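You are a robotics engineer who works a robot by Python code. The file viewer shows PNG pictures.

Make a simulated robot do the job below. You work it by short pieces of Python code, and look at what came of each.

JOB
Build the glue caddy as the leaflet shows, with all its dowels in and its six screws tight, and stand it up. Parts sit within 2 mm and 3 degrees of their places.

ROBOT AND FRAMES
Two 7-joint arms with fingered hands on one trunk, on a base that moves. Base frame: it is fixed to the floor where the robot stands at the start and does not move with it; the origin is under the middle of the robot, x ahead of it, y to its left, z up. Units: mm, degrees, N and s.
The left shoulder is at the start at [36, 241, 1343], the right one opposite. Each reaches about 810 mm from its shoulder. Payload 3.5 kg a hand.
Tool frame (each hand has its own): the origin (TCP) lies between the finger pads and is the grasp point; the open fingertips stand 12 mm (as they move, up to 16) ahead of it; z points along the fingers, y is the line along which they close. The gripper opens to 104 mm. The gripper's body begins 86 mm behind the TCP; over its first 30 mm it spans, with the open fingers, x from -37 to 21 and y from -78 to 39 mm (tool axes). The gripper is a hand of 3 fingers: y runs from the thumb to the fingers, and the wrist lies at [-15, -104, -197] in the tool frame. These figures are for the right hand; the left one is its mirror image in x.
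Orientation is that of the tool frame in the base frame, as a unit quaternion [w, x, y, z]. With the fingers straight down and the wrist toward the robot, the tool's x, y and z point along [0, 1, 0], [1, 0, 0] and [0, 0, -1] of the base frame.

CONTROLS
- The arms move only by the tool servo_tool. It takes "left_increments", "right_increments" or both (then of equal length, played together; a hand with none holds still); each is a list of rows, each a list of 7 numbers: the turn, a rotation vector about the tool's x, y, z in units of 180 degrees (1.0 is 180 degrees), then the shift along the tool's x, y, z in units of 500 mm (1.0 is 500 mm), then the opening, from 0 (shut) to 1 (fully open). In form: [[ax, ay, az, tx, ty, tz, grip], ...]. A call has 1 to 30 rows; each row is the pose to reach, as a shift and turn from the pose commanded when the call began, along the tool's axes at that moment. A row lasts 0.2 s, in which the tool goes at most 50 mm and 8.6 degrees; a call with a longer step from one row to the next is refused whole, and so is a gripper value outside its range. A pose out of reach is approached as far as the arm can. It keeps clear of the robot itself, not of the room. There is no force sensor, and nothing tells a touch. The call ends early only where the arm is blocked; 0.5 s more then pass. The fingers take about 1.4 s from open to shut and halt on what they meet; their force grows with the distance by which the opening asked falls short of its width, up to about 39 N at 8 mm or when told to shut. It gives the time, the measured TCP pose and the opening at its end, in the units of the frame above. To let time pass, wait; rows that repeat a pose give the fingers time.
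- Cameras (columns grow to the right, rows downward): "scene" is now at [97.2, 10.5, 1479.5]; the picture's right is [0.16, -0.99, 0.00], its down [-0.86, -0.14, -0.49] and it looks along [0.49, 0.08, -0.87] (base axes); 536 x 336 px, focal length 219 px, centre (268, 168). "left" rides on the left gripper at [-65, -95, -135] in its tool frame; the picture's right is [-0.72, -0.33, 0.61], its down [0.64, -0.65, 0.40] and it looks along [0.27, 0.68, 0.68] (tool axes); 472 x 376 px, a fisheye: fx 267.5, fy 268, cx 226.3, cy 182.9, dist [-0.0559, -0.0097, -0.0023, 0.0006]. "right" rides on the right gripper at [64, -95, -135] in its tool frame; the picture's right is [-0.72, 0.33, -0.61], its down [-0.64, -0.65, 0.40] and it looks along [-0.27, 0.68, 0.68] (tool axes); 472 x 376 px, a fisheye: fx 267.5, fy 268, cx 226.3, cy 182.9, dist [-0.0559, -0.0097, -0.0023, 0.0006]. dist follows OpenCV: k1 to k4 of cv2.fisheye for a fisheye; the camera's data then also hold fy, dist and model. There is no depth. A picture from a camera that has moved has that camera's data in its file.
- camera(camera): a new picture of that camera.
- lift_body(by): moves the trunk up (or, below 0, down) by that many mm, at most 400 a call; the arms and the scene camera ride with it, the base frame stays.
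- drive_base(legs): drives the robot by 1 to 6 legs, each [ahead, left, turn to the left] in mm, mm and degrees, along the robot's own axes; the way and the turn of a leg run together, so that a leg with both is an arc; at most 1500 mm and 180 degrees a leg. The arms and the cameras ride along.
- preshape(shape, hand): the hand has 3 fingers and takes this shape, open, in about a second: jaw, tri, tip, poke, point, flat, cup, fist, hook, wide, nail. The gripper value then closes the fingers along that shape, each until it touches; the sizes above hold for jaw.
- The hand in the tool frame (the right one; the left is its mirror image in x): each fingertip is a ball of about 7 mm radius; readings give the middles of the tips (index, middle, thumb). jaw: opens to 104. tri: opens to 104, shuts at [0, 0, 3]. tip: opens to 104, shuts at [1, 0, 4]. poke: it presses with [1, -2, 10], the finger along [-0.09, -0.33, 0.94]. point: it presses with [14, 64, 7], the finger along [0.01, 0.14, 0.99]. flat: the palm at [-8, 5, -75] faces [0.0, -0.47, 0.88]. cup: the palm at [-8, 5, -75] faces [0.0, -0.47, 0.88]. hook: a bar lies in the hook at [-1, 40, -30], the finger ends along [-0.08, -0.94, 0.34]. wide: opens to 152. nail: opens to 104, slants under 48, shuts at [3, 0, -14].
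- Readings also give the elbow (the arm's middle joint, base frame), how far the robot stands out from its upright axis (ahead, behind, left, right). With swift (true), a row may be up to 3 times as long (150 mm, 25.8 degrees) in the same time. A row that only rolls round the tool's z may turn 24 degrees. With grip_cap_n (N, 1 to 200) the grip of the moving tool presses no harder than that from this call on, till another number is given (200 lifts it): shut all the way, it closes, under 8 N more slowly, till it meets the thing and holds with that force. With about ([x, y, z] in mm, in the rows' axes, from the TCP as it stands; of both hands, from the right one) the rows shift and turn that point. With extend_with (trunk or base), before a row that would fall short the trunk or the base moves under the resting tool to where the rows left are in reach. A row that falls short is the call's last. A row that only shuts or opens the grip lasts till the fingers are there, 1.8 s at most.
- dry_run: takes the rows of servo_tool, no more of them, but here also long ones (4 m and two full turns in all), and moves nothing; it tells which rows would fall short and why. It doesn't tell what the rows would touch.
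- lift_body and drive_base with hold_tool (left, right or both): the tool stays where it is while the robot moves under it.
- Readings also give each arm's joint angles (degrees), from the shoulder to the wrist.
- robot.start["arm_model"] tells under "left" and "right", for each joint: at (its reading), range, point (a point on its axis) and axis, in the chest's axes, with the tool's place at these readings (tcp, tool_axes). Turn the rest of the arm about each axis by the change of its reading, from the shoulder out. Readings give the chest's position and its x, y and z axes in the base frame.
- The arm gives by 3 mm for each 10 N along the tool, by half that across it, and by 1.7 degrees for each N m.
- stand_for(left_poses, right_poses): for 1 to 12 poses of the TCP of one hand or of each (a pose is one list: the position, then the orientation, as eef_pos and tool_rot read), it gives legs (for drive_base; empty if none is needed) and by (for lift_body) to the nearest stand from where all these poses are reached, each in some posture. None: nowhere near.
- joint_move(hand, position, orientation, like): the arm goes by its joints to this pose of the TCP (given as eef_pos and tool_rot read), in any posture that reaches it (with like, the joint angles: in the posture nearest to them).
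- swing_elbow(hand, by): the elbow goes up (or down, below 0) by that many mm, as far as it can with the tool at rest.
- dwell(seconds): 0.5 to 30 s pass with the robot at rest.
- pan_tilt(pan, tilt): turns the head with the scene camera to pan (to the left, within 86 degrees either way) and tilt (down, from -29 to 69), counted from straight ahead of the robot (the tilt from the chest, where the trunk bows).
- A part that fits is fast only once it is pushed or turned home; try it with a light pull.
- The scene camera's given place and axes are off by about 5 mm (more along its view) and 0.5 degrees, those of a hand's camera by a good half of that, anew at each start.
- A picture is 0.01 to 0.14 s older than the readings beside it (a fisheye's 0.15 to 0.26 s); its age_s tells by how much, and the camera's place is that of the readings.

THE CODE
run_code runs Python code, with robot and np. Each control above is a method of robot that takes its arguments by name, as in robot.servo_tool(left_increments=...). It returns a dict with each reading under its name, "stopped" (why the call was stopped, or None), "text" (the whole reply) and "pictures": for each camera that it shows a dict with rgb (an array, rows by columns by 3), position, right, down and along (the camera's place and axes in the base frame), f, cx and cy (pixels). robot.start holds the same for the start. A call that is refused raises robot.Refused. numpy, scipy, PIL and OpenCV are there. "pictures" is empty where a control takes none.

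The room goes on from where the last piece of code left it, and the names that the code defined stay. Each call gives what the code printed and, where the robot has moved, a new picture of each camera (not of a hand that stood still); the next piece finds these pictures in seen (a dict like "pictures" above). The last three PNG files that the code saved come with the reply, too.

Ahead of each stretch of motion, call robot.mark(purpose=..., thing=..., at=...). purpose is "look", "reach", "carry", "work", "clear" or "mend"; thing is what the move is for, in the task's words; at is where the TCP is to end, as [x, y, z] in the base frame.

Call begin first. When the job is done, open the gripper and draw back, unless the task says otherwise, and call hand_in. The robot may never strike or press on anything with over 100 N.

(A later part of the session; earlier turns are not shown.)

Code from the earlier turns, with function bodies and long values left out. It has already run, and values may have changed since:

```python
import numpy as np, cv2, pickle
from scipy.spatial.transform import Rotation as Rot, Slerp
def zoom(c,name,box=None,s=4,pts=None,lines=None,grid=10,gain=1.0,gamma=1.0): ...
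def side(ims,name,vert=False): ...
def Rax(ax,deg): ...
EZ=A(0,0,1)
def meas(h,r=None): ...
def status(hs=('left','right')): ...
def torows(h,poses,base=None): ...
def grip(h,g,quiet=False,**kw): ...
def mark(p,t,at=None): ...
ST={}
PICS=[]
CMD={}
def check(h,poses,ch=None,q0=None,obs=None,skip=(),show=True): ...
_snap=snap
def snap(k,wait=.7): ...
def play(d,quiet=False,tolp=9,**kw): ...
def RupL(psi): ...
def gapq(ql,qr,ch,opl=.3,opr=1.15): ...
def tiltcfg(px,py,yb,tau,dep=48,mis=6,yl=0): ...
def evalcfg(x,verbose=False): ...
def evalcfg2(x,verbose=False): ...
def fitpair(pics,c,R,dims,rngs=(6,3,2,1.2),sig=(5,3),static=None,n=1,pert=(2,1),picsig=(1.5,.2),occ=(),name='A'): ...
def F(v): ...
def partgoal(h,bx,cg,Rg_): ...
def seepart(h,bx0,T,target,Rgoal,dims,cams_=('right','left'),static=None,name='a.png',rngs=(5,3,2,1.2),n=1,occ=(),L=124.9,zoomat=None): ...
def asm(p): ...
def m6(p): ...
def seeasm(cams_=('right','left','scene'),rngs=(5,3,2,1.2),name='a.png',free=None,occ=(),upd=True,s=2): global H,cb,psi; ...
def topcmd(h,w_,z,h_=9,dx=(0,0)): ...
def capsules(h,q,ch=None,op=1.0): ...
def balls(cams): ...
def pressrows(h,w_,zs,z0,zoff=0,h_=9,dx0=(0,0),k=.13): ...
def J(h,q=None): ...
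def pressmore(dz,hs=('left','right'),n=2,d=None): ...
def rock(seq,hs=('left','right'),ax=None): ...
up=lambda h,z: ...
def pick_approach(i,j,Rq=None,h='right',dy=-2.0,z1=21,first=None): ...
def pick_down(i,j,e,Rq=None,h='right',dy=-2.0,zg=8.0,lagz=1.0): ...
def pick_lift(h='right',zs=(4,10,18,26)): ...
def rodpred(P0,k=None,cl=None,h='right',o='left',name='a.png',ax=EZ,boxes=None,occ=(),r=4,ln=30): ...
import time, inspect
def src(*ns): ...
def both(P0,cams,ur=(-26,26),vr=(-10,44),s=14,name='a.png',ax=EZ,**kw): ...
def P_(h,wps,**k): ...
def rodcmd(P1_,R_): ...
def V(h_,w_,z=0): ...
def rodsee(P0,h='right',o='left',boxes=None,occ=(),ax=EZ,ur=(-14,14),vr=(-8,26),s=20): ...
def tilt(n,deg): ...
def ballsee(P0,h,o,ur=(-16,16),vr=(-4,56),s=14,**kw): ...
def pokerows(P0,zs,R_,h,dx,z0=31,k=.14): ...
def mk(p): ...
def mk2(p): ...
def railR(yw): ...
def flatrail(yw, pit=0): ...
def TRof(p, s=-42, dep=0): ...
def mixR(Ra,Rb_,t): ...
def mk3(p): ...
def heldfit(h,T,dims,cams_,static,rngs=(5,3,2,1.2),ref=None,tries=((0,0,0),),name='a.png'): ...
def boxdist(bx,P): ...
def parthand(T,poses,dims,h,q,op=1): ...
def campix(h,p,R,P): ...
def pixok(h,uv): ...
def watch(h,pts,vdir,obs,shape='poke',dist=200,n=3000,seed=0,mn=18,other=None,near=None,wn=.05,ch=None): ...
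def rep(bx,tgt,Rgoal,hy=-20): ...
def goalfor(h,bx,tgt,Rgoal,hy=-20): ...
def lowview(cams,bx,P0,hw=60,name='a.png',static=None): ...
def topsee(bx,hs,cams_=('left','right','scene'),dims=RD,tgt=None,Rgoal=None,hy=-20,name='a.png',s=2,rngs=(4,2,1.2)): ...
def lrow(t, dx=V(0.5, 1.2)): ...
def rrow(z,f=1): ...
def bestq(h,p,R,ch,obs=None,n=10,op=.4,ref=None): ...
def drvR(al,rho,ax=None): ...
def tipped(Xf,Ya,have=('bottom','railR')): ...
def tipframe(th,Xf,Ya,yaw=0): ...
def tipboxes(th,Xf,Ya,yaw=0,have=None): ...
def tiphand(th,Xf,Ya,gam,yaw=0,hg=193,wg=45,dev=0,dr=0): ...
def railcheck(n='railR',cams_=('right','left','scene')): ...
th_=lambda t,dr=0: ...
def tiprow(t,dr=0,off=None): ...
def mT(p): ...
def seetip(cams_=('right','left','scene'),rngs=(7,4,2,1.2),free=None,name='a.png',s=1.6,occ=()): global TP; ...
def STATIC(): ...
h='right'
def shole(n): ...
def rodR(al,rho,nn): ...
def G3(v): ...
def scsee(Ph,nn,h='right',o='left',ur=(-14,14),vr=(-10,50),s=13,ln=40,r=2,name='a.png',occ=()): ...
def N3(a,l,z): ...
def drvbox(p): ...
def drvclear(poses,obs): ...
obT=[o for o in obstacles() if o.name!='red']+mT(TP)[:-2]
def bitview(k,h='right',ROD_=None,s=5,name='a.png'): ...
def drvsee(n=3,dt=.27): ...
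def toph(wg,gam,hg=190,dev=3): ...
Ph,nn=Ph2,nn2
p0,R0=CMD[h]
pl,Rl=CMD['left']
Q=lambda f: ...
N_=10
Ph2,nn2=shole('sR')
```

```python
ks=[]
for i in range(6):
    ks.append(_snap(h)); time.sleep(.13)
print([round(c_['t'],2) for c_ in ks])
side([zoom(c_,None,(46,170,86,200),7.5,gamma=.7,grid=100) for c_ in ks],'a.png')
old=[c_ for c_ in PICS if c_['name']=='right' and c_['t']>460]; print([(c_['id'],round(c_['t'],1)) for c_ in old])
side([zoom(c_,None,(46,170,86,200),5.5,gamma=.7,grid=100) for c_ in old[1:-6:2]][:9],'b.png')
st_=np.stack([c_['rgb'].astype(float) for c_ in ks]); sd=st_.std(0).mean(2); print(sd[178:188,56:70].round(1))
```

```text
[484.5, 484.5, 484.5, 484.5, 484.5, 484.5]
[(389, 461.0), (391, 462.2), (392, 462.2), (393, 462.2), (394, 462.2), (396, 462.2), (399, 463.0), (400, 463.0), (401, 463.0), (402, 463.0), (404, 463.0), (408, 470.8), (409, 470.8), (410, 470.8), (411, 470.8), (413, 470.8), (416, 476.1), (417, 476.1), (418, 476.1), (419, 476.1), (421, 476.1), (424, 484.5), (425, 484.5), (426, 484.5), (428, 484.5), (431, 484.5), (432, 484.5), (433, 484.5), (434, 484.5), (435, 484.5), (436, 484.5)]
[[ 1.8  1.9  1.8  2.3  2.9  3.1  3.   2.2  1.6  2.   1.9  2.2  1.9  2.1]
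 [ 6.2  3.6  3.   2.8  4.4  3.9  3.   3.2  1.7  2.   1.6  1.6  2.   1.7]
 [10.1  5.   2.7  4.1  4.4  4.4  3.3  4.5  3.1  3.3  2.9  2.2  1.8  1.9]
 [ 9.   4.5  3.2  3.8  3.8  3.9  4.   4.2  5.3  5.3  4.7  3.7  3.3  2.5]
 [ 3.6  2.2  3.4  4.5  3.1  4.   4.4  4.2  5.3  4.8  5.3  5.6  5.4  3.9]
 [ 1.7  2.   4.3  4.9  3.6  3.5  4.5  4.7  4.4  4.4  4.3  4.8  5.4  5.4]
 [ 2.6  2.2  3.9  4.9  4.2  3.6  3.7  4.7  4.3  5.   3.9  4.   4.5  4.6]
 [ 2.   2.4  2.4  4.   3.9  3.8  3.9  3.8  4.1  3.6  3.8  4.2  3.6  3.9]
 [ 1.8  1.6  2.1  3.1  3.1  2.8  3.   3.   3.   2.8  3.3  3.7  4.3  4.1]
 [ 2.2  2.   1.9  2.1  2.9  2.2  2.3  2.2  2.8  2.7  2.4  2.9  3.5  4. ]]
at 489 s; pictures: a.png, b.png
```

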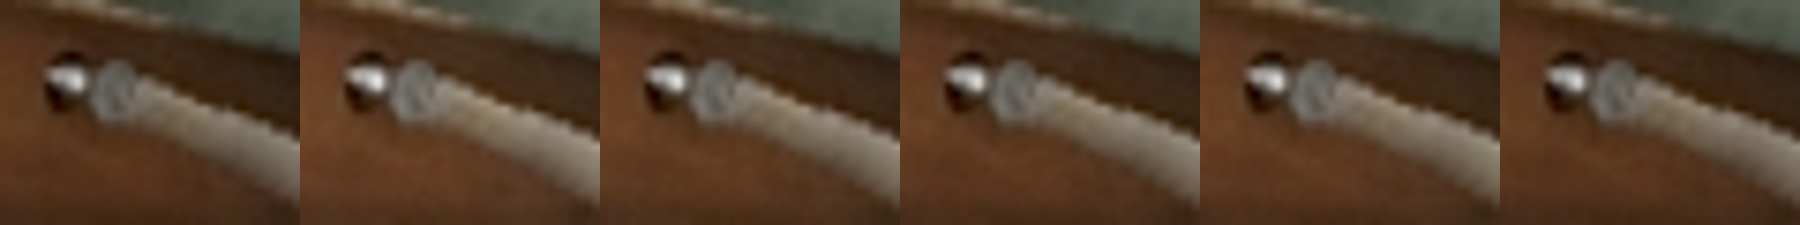

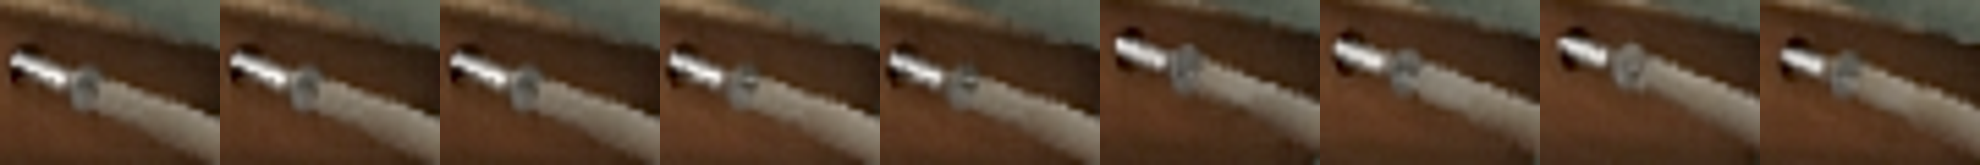

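```python
Ph,nn=Ph2,nn2
p0,R0=CMD[h]
play({h:[(p0-nn*a_,R0,0) for a_ in (2,4.5,7,9)]},quiet=True,tolp=20)
cams=seetip(rngs=(4,2,1.2),free=dict(Xf=5,Ya=3,yw=3,th=1.5),name=None); Ph2,nn2=shole('sR'); print(G3(Ph2-Ph)); Ph,nn=Ph2,nn2
k,cl=drvsee(2)
```

```text
Xf=456.90(0.26) Ya=-426.24(0.17) yw=6.77(0.14) th=89.18(0.12)
resid [(437, 365, 0.09), (438, 260, 0.16), (439, 175, 0.1)]
[-0.04 -0.01  0.  ]
tip-hole (in,left,up) [-9.68  4.61  0.94] dir [ 1.   -0.04  0.  ] vis-cmd [0.04 4.27 0.62] open 30.9
right u [0.  1.  0.1] cam [-210.31  -16.59  169.7 ]
left u [ 0.    0.97 -0.24] cam [-82.48  68.2  273.64]
[[6.7, 22.2, 3.5], [-11.6, 23.2, 4.4], [2.6, -28.1, 2.7]] enc lag [-0.05  1.53  0.04] left lag [6.61 0.16 9.17]
at 490 s; pictures: scene, right, b.png, a.png
```

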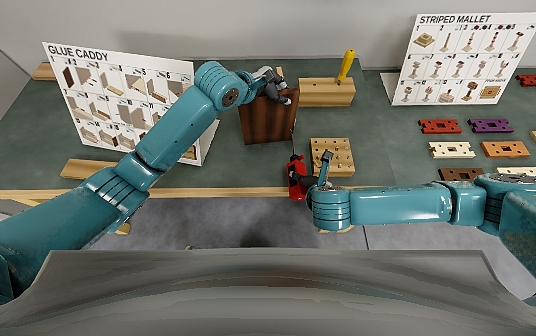

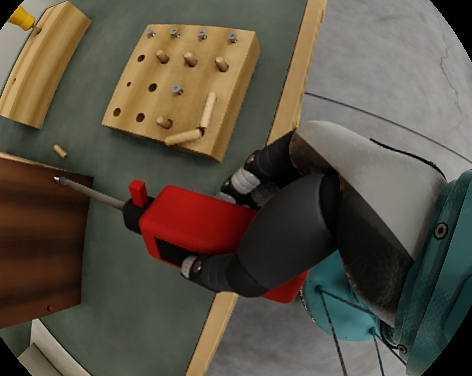

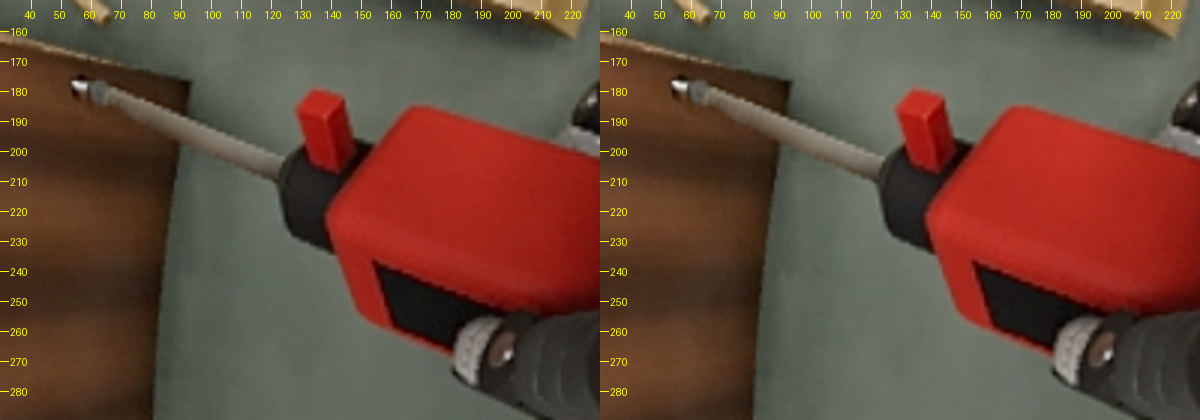

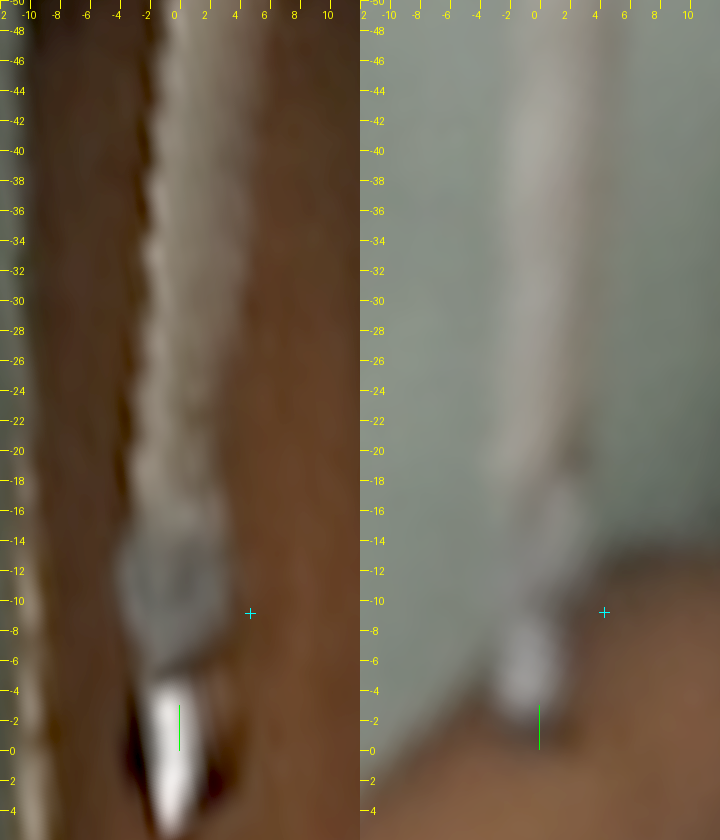

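```python
p0,R0=CMD[h]; pl,Rl=CMD['left']; N_=5
play({h:[(p0+N3(6.5*f,-7.5*f,0),Rax(EZ,2.0*f)@R0,0) for f in np.arange(1,N_+1)/N_],'left':[(pl+N3(4.5*f,0,0),Rl,0) for f in np.arange(1,N_+1)/N_]},quiet=True,tolp=20)
print('before',G3(meas(h)[0]-CMD[h][0]),ST['r']['right_fingertips']); k0=_snap(h)
play({h:[(*CMD[h],0)]*6},quiet=True,tolp=20,grip_cap_n=200)
print('after',G3(meas(h)[0]-CMD[h][0]))
cams=seetip(rngs=(4,2,1.2),free=dict(Xf=5,Ya=3,yw=3,th=1.5),name=None); Ph2,nn2=shole('sR'); print(G3(Ph2-Ph)); Ph,nn=Ph2,nn2
k,cl=drvsee(2)
side([zoom(c_,None,(30,150,230,290),3,gamma=.7) for c_ in (k0,PICS[-3],k)],'b.png')
```

```text
before [-4.94 -0.8  -0.46] [[6.7, 22.2, 3.5], [-9.8, 22.9, 4.1], [0.4, -28.0, 2.7]]
after [-4.62 -0.83 -0.46]
Xf=456.96(0.25) Ya=-426.28(0.18) yw=6.83(0.11) th=89.79(0.12)
resid [(445, 371, 0.08), (446, 265, 0.17), (447, 166, 0.11)]
[ 0.13 -0.04  0.  ]
tip-hole (in,left,up) [-7.5  -0.03 -1.61] dir [ 1. -0. -0.] vis-cmd [-4.15  1.14 -0.56] open 28.3
right u [-0.    0.99  0.16] cam [-205.76  -28.25  168.91]
left u [ 0.    0.97 -0.24] cam [-79.81  68.24 273.94]
[[6.7, 22.2, 3.5], [-10.8, 22.6, 4.4], [0.2, -27.1, 2.6]] enc lag [-4.62 -0.82 -0.46] left lag [ 2.24 -0.72  9.57]
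at 492 s; pictures: scene, right, a.png, b.png
```

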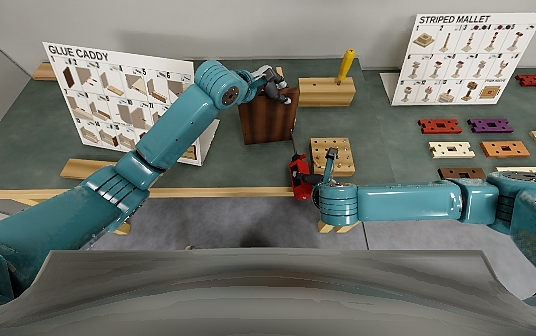

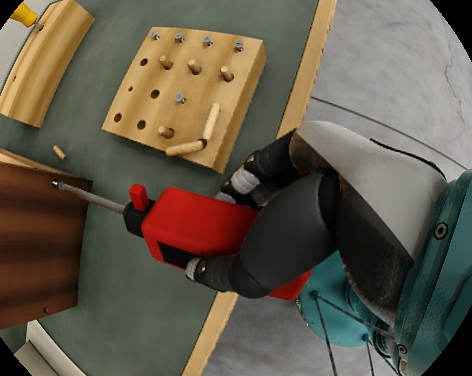

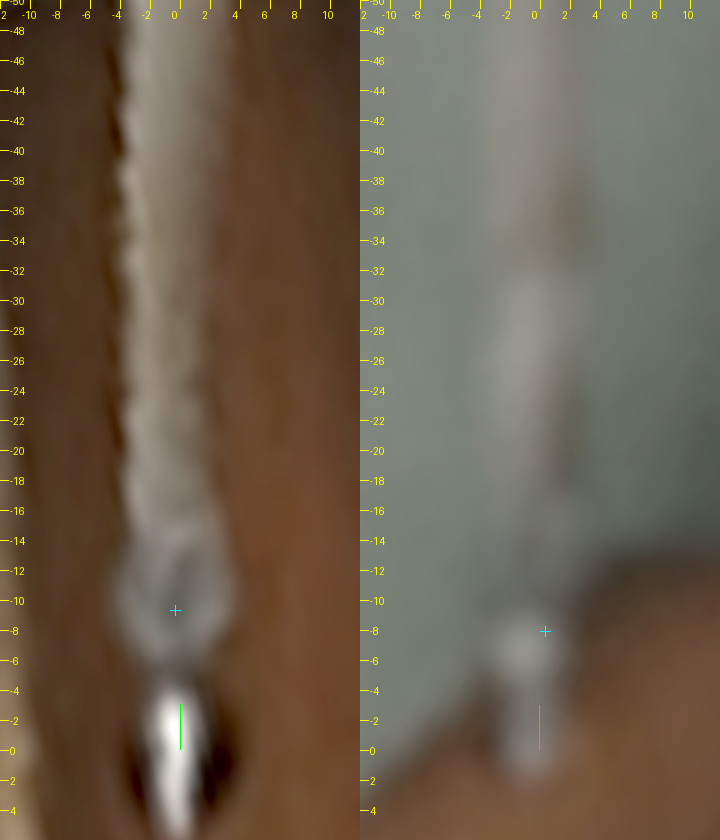

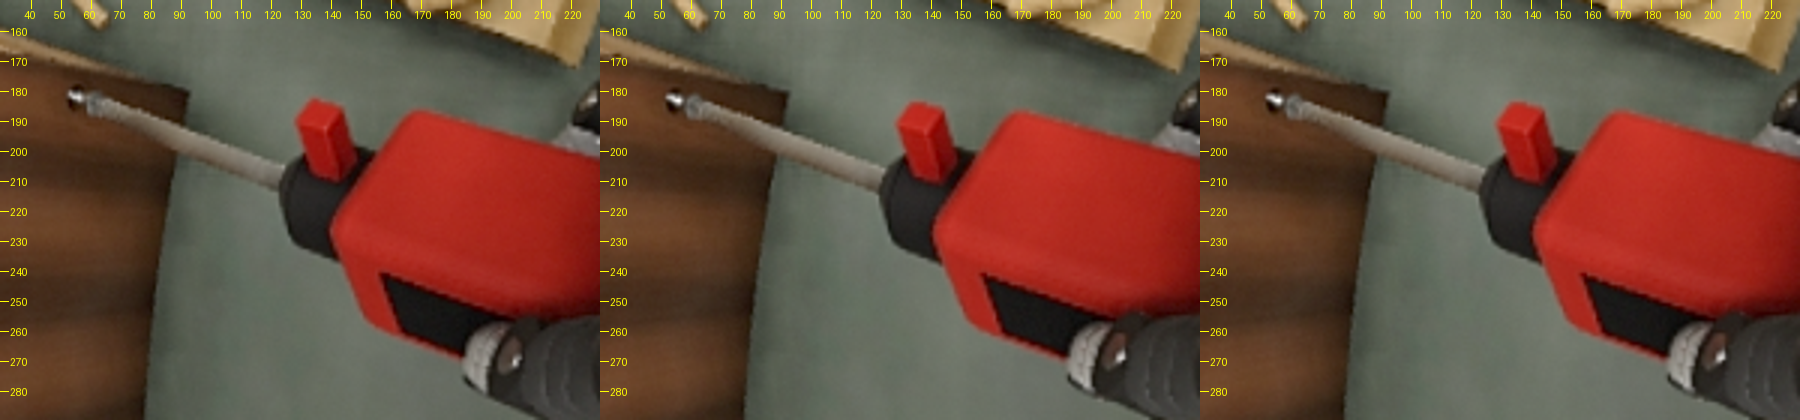

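```python
def rollrows(angs,adv=None,h='right',P=None,ax=None,base=None):
    p0,R0=base or CMD[h]; P=Ph if P is None else P; ax=nn if ax is None else ax; out=[]
    for i,a_ in enumerate(angs):
        Q=Rax(ax,a_); out.append((P+Q@(p0-P)+ax*(0 if adv is None else adv[i]),Q@R0,0))
    return out
base=CMD[h]
rows=rollrows((4,11,18,22),(.3,.6,.9,1)); check(h,[(a,b,.35) for a,b,_ in rows],obs=obT)
k0=snap(h)
play({h:rows},quiet=True,tolp=20,grip_cap_n=26)
k1=snap(h); print(ST['r']['right_fingertips'],np.degrees(Rot.from_matrix(meas(h)[1]@CMD[h][1].T).as_rotvec())@nn,G3(meas(h)[0]-CMD[h][0]))
play({h:rollrows((18,11,4,0),(1,1,1,1),base=base)},quiet=True,tolp=20)
k2=snap(h); print(ST['r']['right_fingertips'],np.degrees(Rot.from_matrix(meas(h)[1]@CMD[h][1].T).as_rotvec())@nn,G3(meas(h)[0]-CMD[h][0]))
side([zoom(c_,None,(30,150,230,290),3,gamma=.7) for c_ in (k0,k1,k2)],'b.png')
side([zoom(c_,None,(46,168,86,198),14,gamma=.7,grid=100) for c_ in (k0,k1,k2)],'a.png')
```

```text
right ik err 0.0 0.0 q end [  43.   48.  -91.  122.    8.  -54. -150.] elbow [ 109. -872. 1098.] [(11, 'fing', 'table'), (19, 'fing', 'block'), (43, 'thumb', 'block'), (54, 'palm', 'block')]
[[3.7, 21.6, 4.5], [-10.8, 22.6, 4.4], [-1.6, -28.8, 3.4]] -0.5659038801156 [-4.84 -2.58 -0.  ]
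[[5.1, 23.6, 4.5], [-10.1, 24.3, 3.2], [-0.6, -28.2, 3.6]] -0.48221845875399255 [-2.88 -1.07 -1.16]
at 495 s; pictures: scene, b.png, a.png
```

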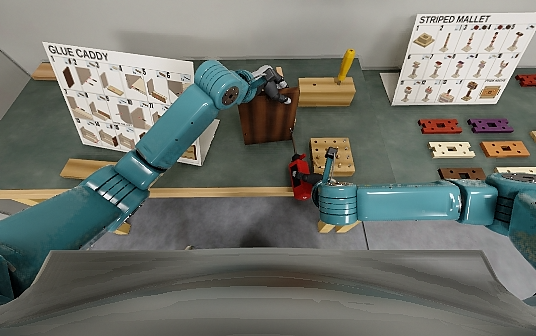

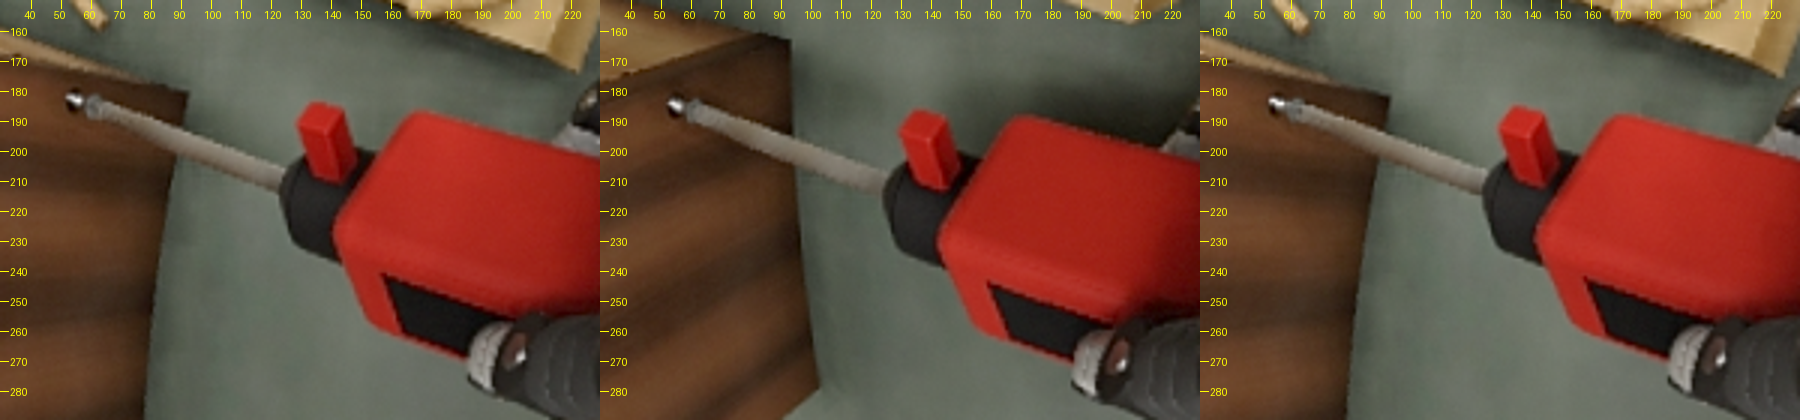

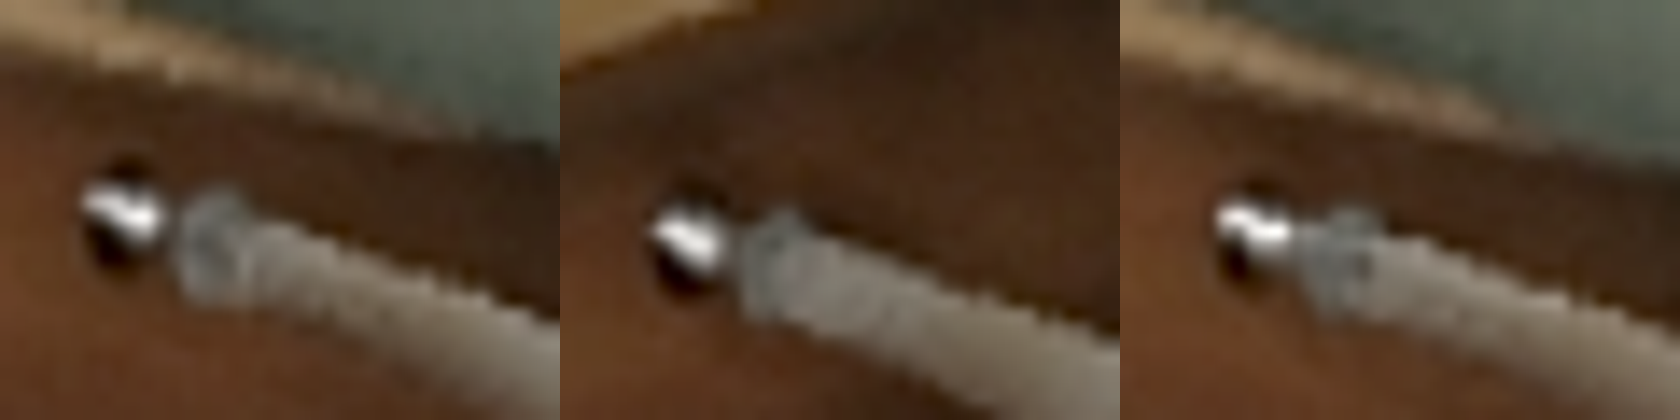

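```python
def burst(n=8,dt=.1,box=(48,172,84,196),s=6,name='a.png'):
    ks=[]
    for i in range(n):
        ks.append(_snap(h)); time.sleep(dt)
    side([zoom(c_,None,box,s,gamma=.7,grid=100) for c_ in ks],name); return ks
p0,R0=CMD[h]
r=play({h:[(p0+nn*a_,R0,0) for a_ in (1,2,3,4,4.5)]},quiet=True,tolp=20); print(ST['r']['t'],G3(meas(h)[0]-CMD[h][0]))
ks=burst(8,.1)
r=robot.camera(camera='right'); print(r['t'] if 't' in r else r.keys())
cams=seetip(rngs=(4,2,1.2),free=dict(Xf=5,Ya=3,yw=3,th=1.5),name=None); Ph2,nn2=shole('sR'); print(G3(Ph2-Ph)); Ph,nn=Ph2,nn2
side([zoom(c_,None,(48,172,84,196),18,gamma=.7,grid=100) for c_ in (ks[0],ks[3],cams[0])],'b.png')
```

```text
496.3 [-7.76 -2.88 -1.06]
dict_keys(['stopped', 'text', 'taken', 'pictures'])
Xf=457.40(0.25) Ya=-426.41(0.18) yw=6.86(0.11) th=89.76(0.12)
resid [(463, 372, 0.09), (464, 264, 0.17), (465, 170, 0.12)]
[ 0.45 -0.19  0.  ]
at 497 s; pictures: scene, a.png, b.png
```

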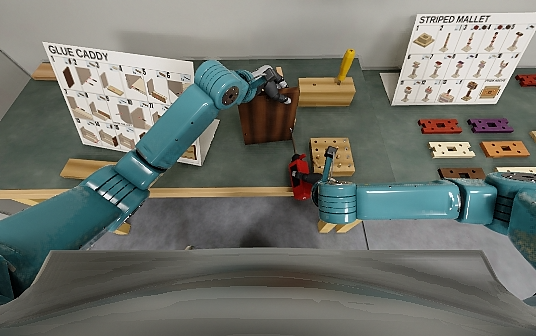

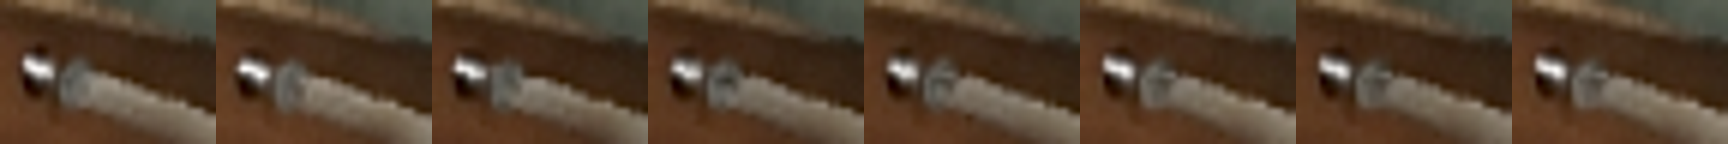

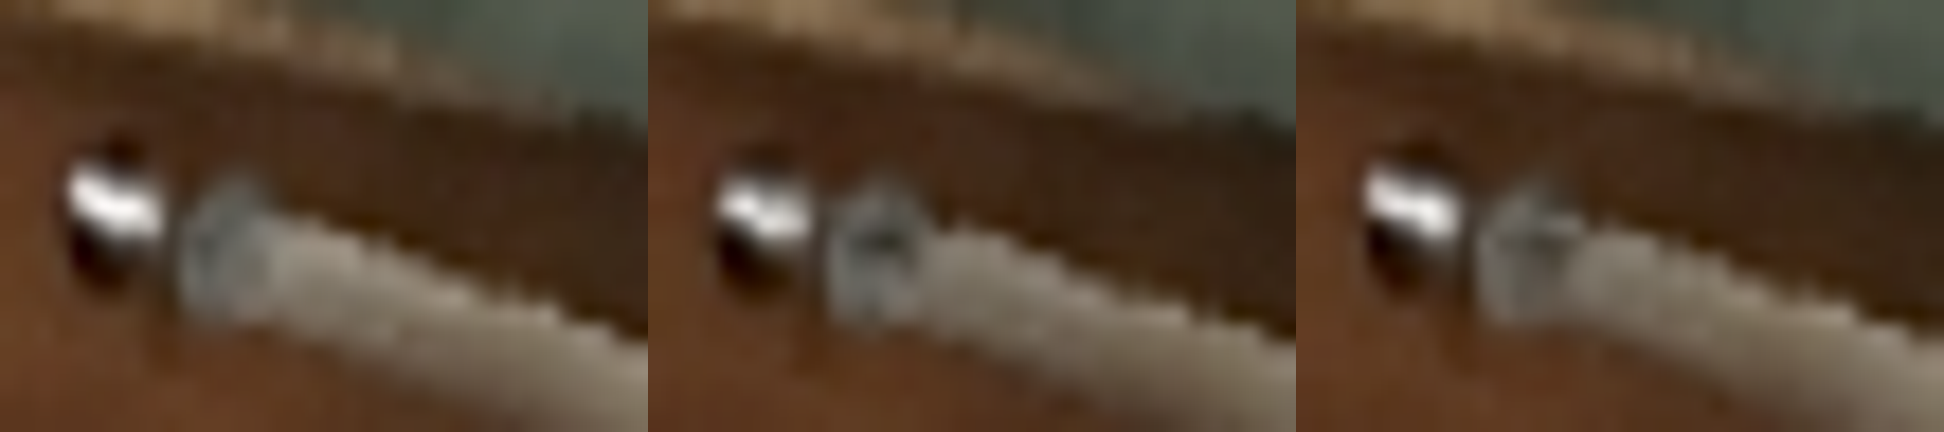

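```python
def prot(n=4,show=True,name='b.png'):
    ks=[snap(h) for _ in range(n)]; k=dict(ks[0]); k['rgb']=np.mean([c_['rgb'].astype(float) for c_ in ks],0).astype(np.uint8); return k
kA=prot()
p0,R0=CMD[h]; base=(p0-nn*3,R0)
seq=[]
for c_ in range(5): seq+=[-6,0,8,16,23,16,8,0] if c_ else [0,-6,0,8,16,23,16,8,0]
seq=[0,-6]+[1.5,9,16.5,23,16.5,9,1.5,-6]*4+[1.5,9,16.5,23,16,8,0]
rows=rollrows(seq,[min(1.5,i*.04) for i in range(len(seq))],base=base)
print(robot.dry_run(right_increments=torows(h,rows[:12]))['text'][:120])
play({h:rows},quiet=True,tolp=20); print(ST['r']['t'],G3(meas(h)[0]-CMD[h][0]),ST['r']['right_fingertips'])
kB=prot()
cams=seetip(rngs=(4,2,1.2),free=dict(Xf=5,Ya=3,yw=3,th=1.5),name=None); Ph2,nn2=shole('sR'); print(G3(Ph2-Ph)); Ph,nn=Ph2,nn2
side([zoom(c_,None,(48,172,84,196),24,gamma=.7,grid=2) for c_ in (kA,kB)],'b.png')
```

```text
every row is in reach
right fingertips at the last pose, as now bent (base frame): [[460.0, -415.0, 841.0], [447.0, -413
506.0 [-2.12 -2.21 -0.46] [[5.4, 23.0, 3.1], [-11.2, 24.3, 4.0], [0.1, -26.8, 3.3]]
Xf=457.27(0.30) Ya=-426.12(0.21) yw=6.62(0.12) th=89.94(0.13)
resid [(474, 390, 0.23), (475, 257, 0.16), (476, 172, 0.14)]
[-0.38  0.31  0.  ]
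at 506 s; pictures: scene, b.png
```

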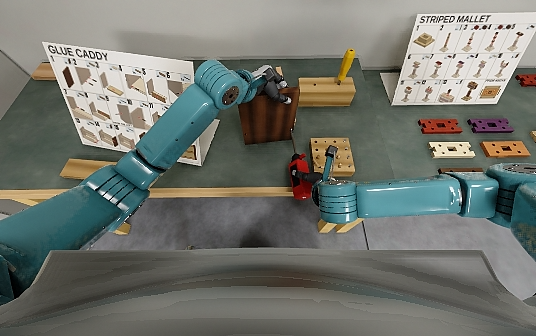

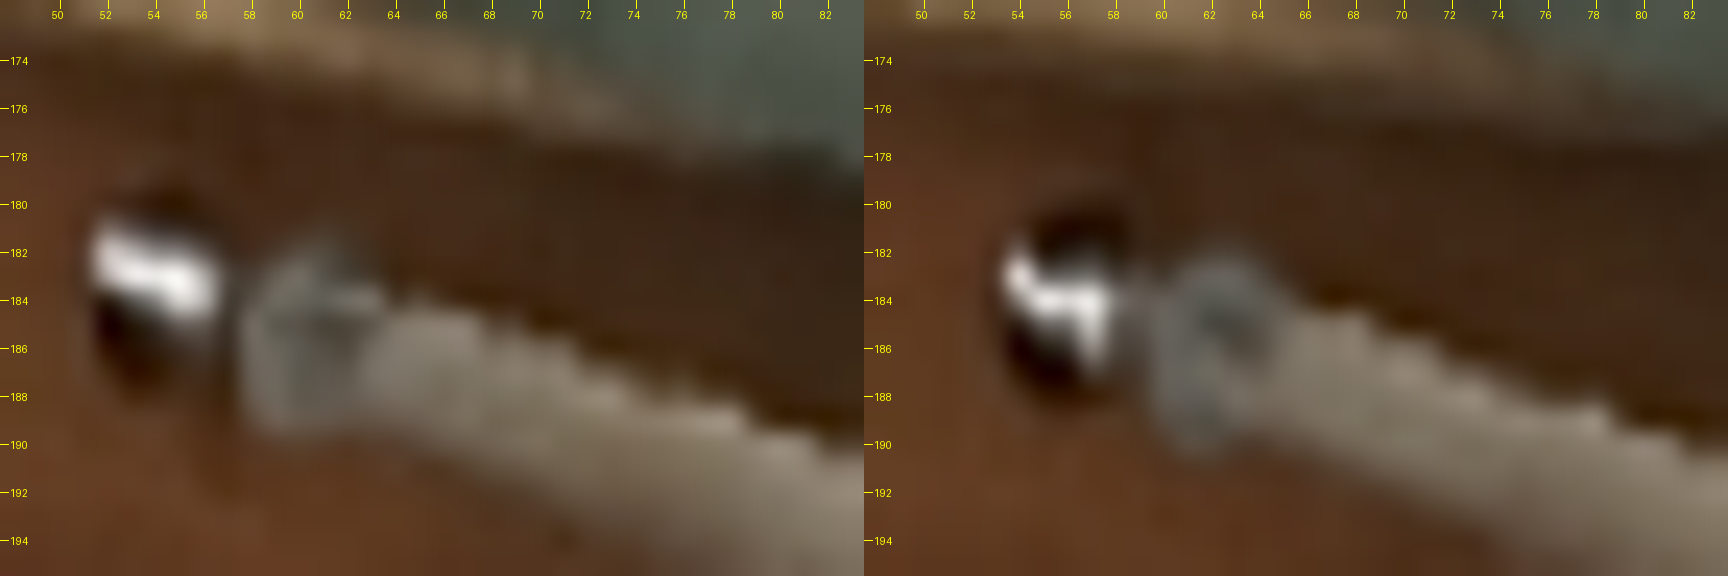

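```python
import time
status()
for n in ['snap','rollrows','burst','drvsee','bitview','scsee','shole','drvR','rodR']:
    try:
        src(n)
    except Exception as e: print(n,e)
```

```text
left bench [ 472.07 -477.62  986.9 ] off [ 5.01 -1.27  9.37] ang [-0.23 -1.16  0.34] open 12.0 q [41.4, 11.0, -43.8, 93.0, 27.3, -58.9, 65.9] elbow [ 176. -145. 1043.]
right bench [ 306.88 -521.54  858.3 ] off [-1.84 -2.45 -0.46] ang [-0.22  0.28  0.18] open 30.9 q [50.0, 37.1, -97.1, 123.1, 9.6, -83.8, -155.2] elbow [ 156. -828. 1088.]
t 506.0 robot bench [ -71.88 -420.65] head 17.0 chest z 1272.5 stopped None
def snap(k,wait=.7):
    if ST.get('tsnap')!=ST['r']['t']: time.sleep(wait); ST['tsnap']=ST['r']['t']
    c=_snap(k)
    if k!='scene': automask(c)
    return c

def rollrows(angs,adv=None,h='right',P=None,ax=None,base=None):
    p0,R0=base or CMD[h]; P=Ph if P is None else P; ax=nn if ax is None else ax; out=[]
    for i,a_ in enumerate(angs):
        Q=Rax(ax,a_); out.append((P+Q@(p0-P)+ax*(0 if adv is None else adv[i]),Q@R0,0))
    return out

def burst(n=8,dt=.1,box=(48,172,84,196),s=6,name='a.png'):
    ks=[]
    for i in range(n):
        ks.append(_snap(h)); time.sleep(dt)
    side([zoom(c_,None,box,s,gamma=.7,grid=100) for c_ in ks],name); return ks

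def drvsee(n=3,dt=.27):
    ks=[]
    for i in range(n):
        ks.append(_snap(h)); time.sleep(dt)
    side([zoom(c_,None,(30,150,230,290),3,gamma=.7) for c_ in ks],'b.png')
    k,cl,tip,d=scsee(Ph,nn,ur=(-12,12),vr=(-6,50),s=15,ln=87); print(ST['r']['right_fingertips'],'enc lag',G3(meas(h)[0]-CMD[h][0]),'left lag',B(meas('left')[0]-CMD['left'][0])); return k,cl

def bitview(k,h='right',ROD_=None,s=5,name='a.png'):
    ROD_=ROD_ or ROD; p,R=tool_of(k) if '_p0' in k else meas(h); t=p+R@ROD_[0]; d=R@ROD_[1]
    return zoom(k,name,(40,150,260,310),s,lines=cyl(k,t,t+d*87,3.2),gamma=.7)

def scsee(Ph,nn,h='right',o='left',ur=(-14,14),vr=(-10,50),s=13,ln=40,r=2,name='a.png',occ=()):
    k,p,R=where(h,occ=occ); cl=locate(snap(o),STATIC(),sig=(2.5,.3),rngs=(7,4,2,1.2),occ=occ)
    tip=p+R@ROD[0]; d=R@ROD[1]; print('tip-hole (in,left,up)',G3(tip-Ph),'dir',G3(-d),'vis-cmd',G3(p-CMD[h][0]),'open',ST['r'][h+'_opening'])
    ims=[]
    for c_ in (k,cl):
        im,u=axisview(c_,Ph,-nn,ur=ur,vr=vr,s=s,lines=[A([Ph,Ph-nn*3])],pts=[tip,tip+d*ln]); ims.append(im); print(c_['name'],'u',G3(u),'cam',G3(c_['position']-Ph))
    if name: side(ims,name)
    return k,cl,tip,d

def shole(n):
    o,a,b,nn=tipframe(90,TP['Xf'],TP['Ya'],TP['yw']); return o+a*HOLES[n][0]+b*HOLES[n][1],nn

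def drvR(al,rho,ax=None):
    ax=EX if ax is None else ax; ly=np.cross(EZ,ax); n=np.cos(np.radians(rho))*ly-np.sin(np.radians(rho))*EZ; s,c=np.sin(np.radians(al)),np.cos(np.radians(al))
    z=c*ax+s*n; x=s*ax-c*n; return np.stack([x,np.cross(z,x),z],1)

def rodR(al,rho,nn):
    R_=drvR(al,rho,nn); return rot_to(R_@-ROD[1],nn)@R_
at 506 s; pictures: none, as the robot has not moved
```

```python
from PIL import Image
ks={n:_snap(n) for n in ['scene','left','right']}
for n,f in zip(ks,['a.png','b.png','c.png']):
    im=Image.fromarray(ks[n]['rgb']); im=im.resize((im.width*3,im.height*3),Image.LANCZOS); im.save(f)
print(robot.start.keys())
print(robot.start['text'][:3000])
```

```text
dict_keys(['stopped', 'text', 't', 'left_eef_pos', 'left_tool_rot', 'left_opening', 'left_shape', 'left_fingertips', 'left_joint angles', 'left_elbow', 'right_eef_pos', 'right_tool_rot', 'right_opening', 'right_shape', 'right_fingertips', 'right_joint angles', 'right_elbow', 'trunk travel left (down, up)', 'robot x, y, heading', 'stands out', 'chest position', 'chest axes', 'head pan, tilt', 'pictures', 'arm_model'])
t: 0.0
left_eef_pos: [450.9, 152.1, 1122.1]
left_tool_rot: [0.0, 0.707, 0.707, 0.0]
left_opening: 103.7
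left_shape: jaw
left_fingertips: [[-6.6, 58.1, 2.9], [10.9, 59.3, 4.2], [0.0, -58.9, 2.4]]
left_joint angles: [36.0, 14.8, -26.1, 124.9, 12.8, -114.5, 33.0]
left_elbow: [222.7, 304.6, 1113.0]
right_eef_pos: [269.5, -505.9, 1095.7]
right_tool_rot: [0.0, 0.707, 0.707, 0.0]
right_opening: 103.4
right_shape: jaw
right_fingertips: [[6.0, 58.0, 2.7], [-10.6, 58.5, 3.9], [-0.4, -59.1, 2.0]]
right_joint angles: [-25.2, 38.0, 59.1, 126.4, 65.7, -90.4, -10.3]
right_elbow: [-55.0, -448.2, 1141.1]
trunk travel left (down, up): [-438.0, 316.0]
robot x, y, heading: [5.5, -1.0, -0.1]
stands out: [526.0, 240.0, 371.0, 563.0]
chest position: [16.1, -0.4, 1344.1]
chest axes: [[0.999, 0.0, -0.0437], [0.0, 1.0, 0.0], [0.0437, 0.0, 0.999]]
head pan, tilt: [8.9, 60.6]
at 506 s; pictures: a.png, b.png, c.png
```

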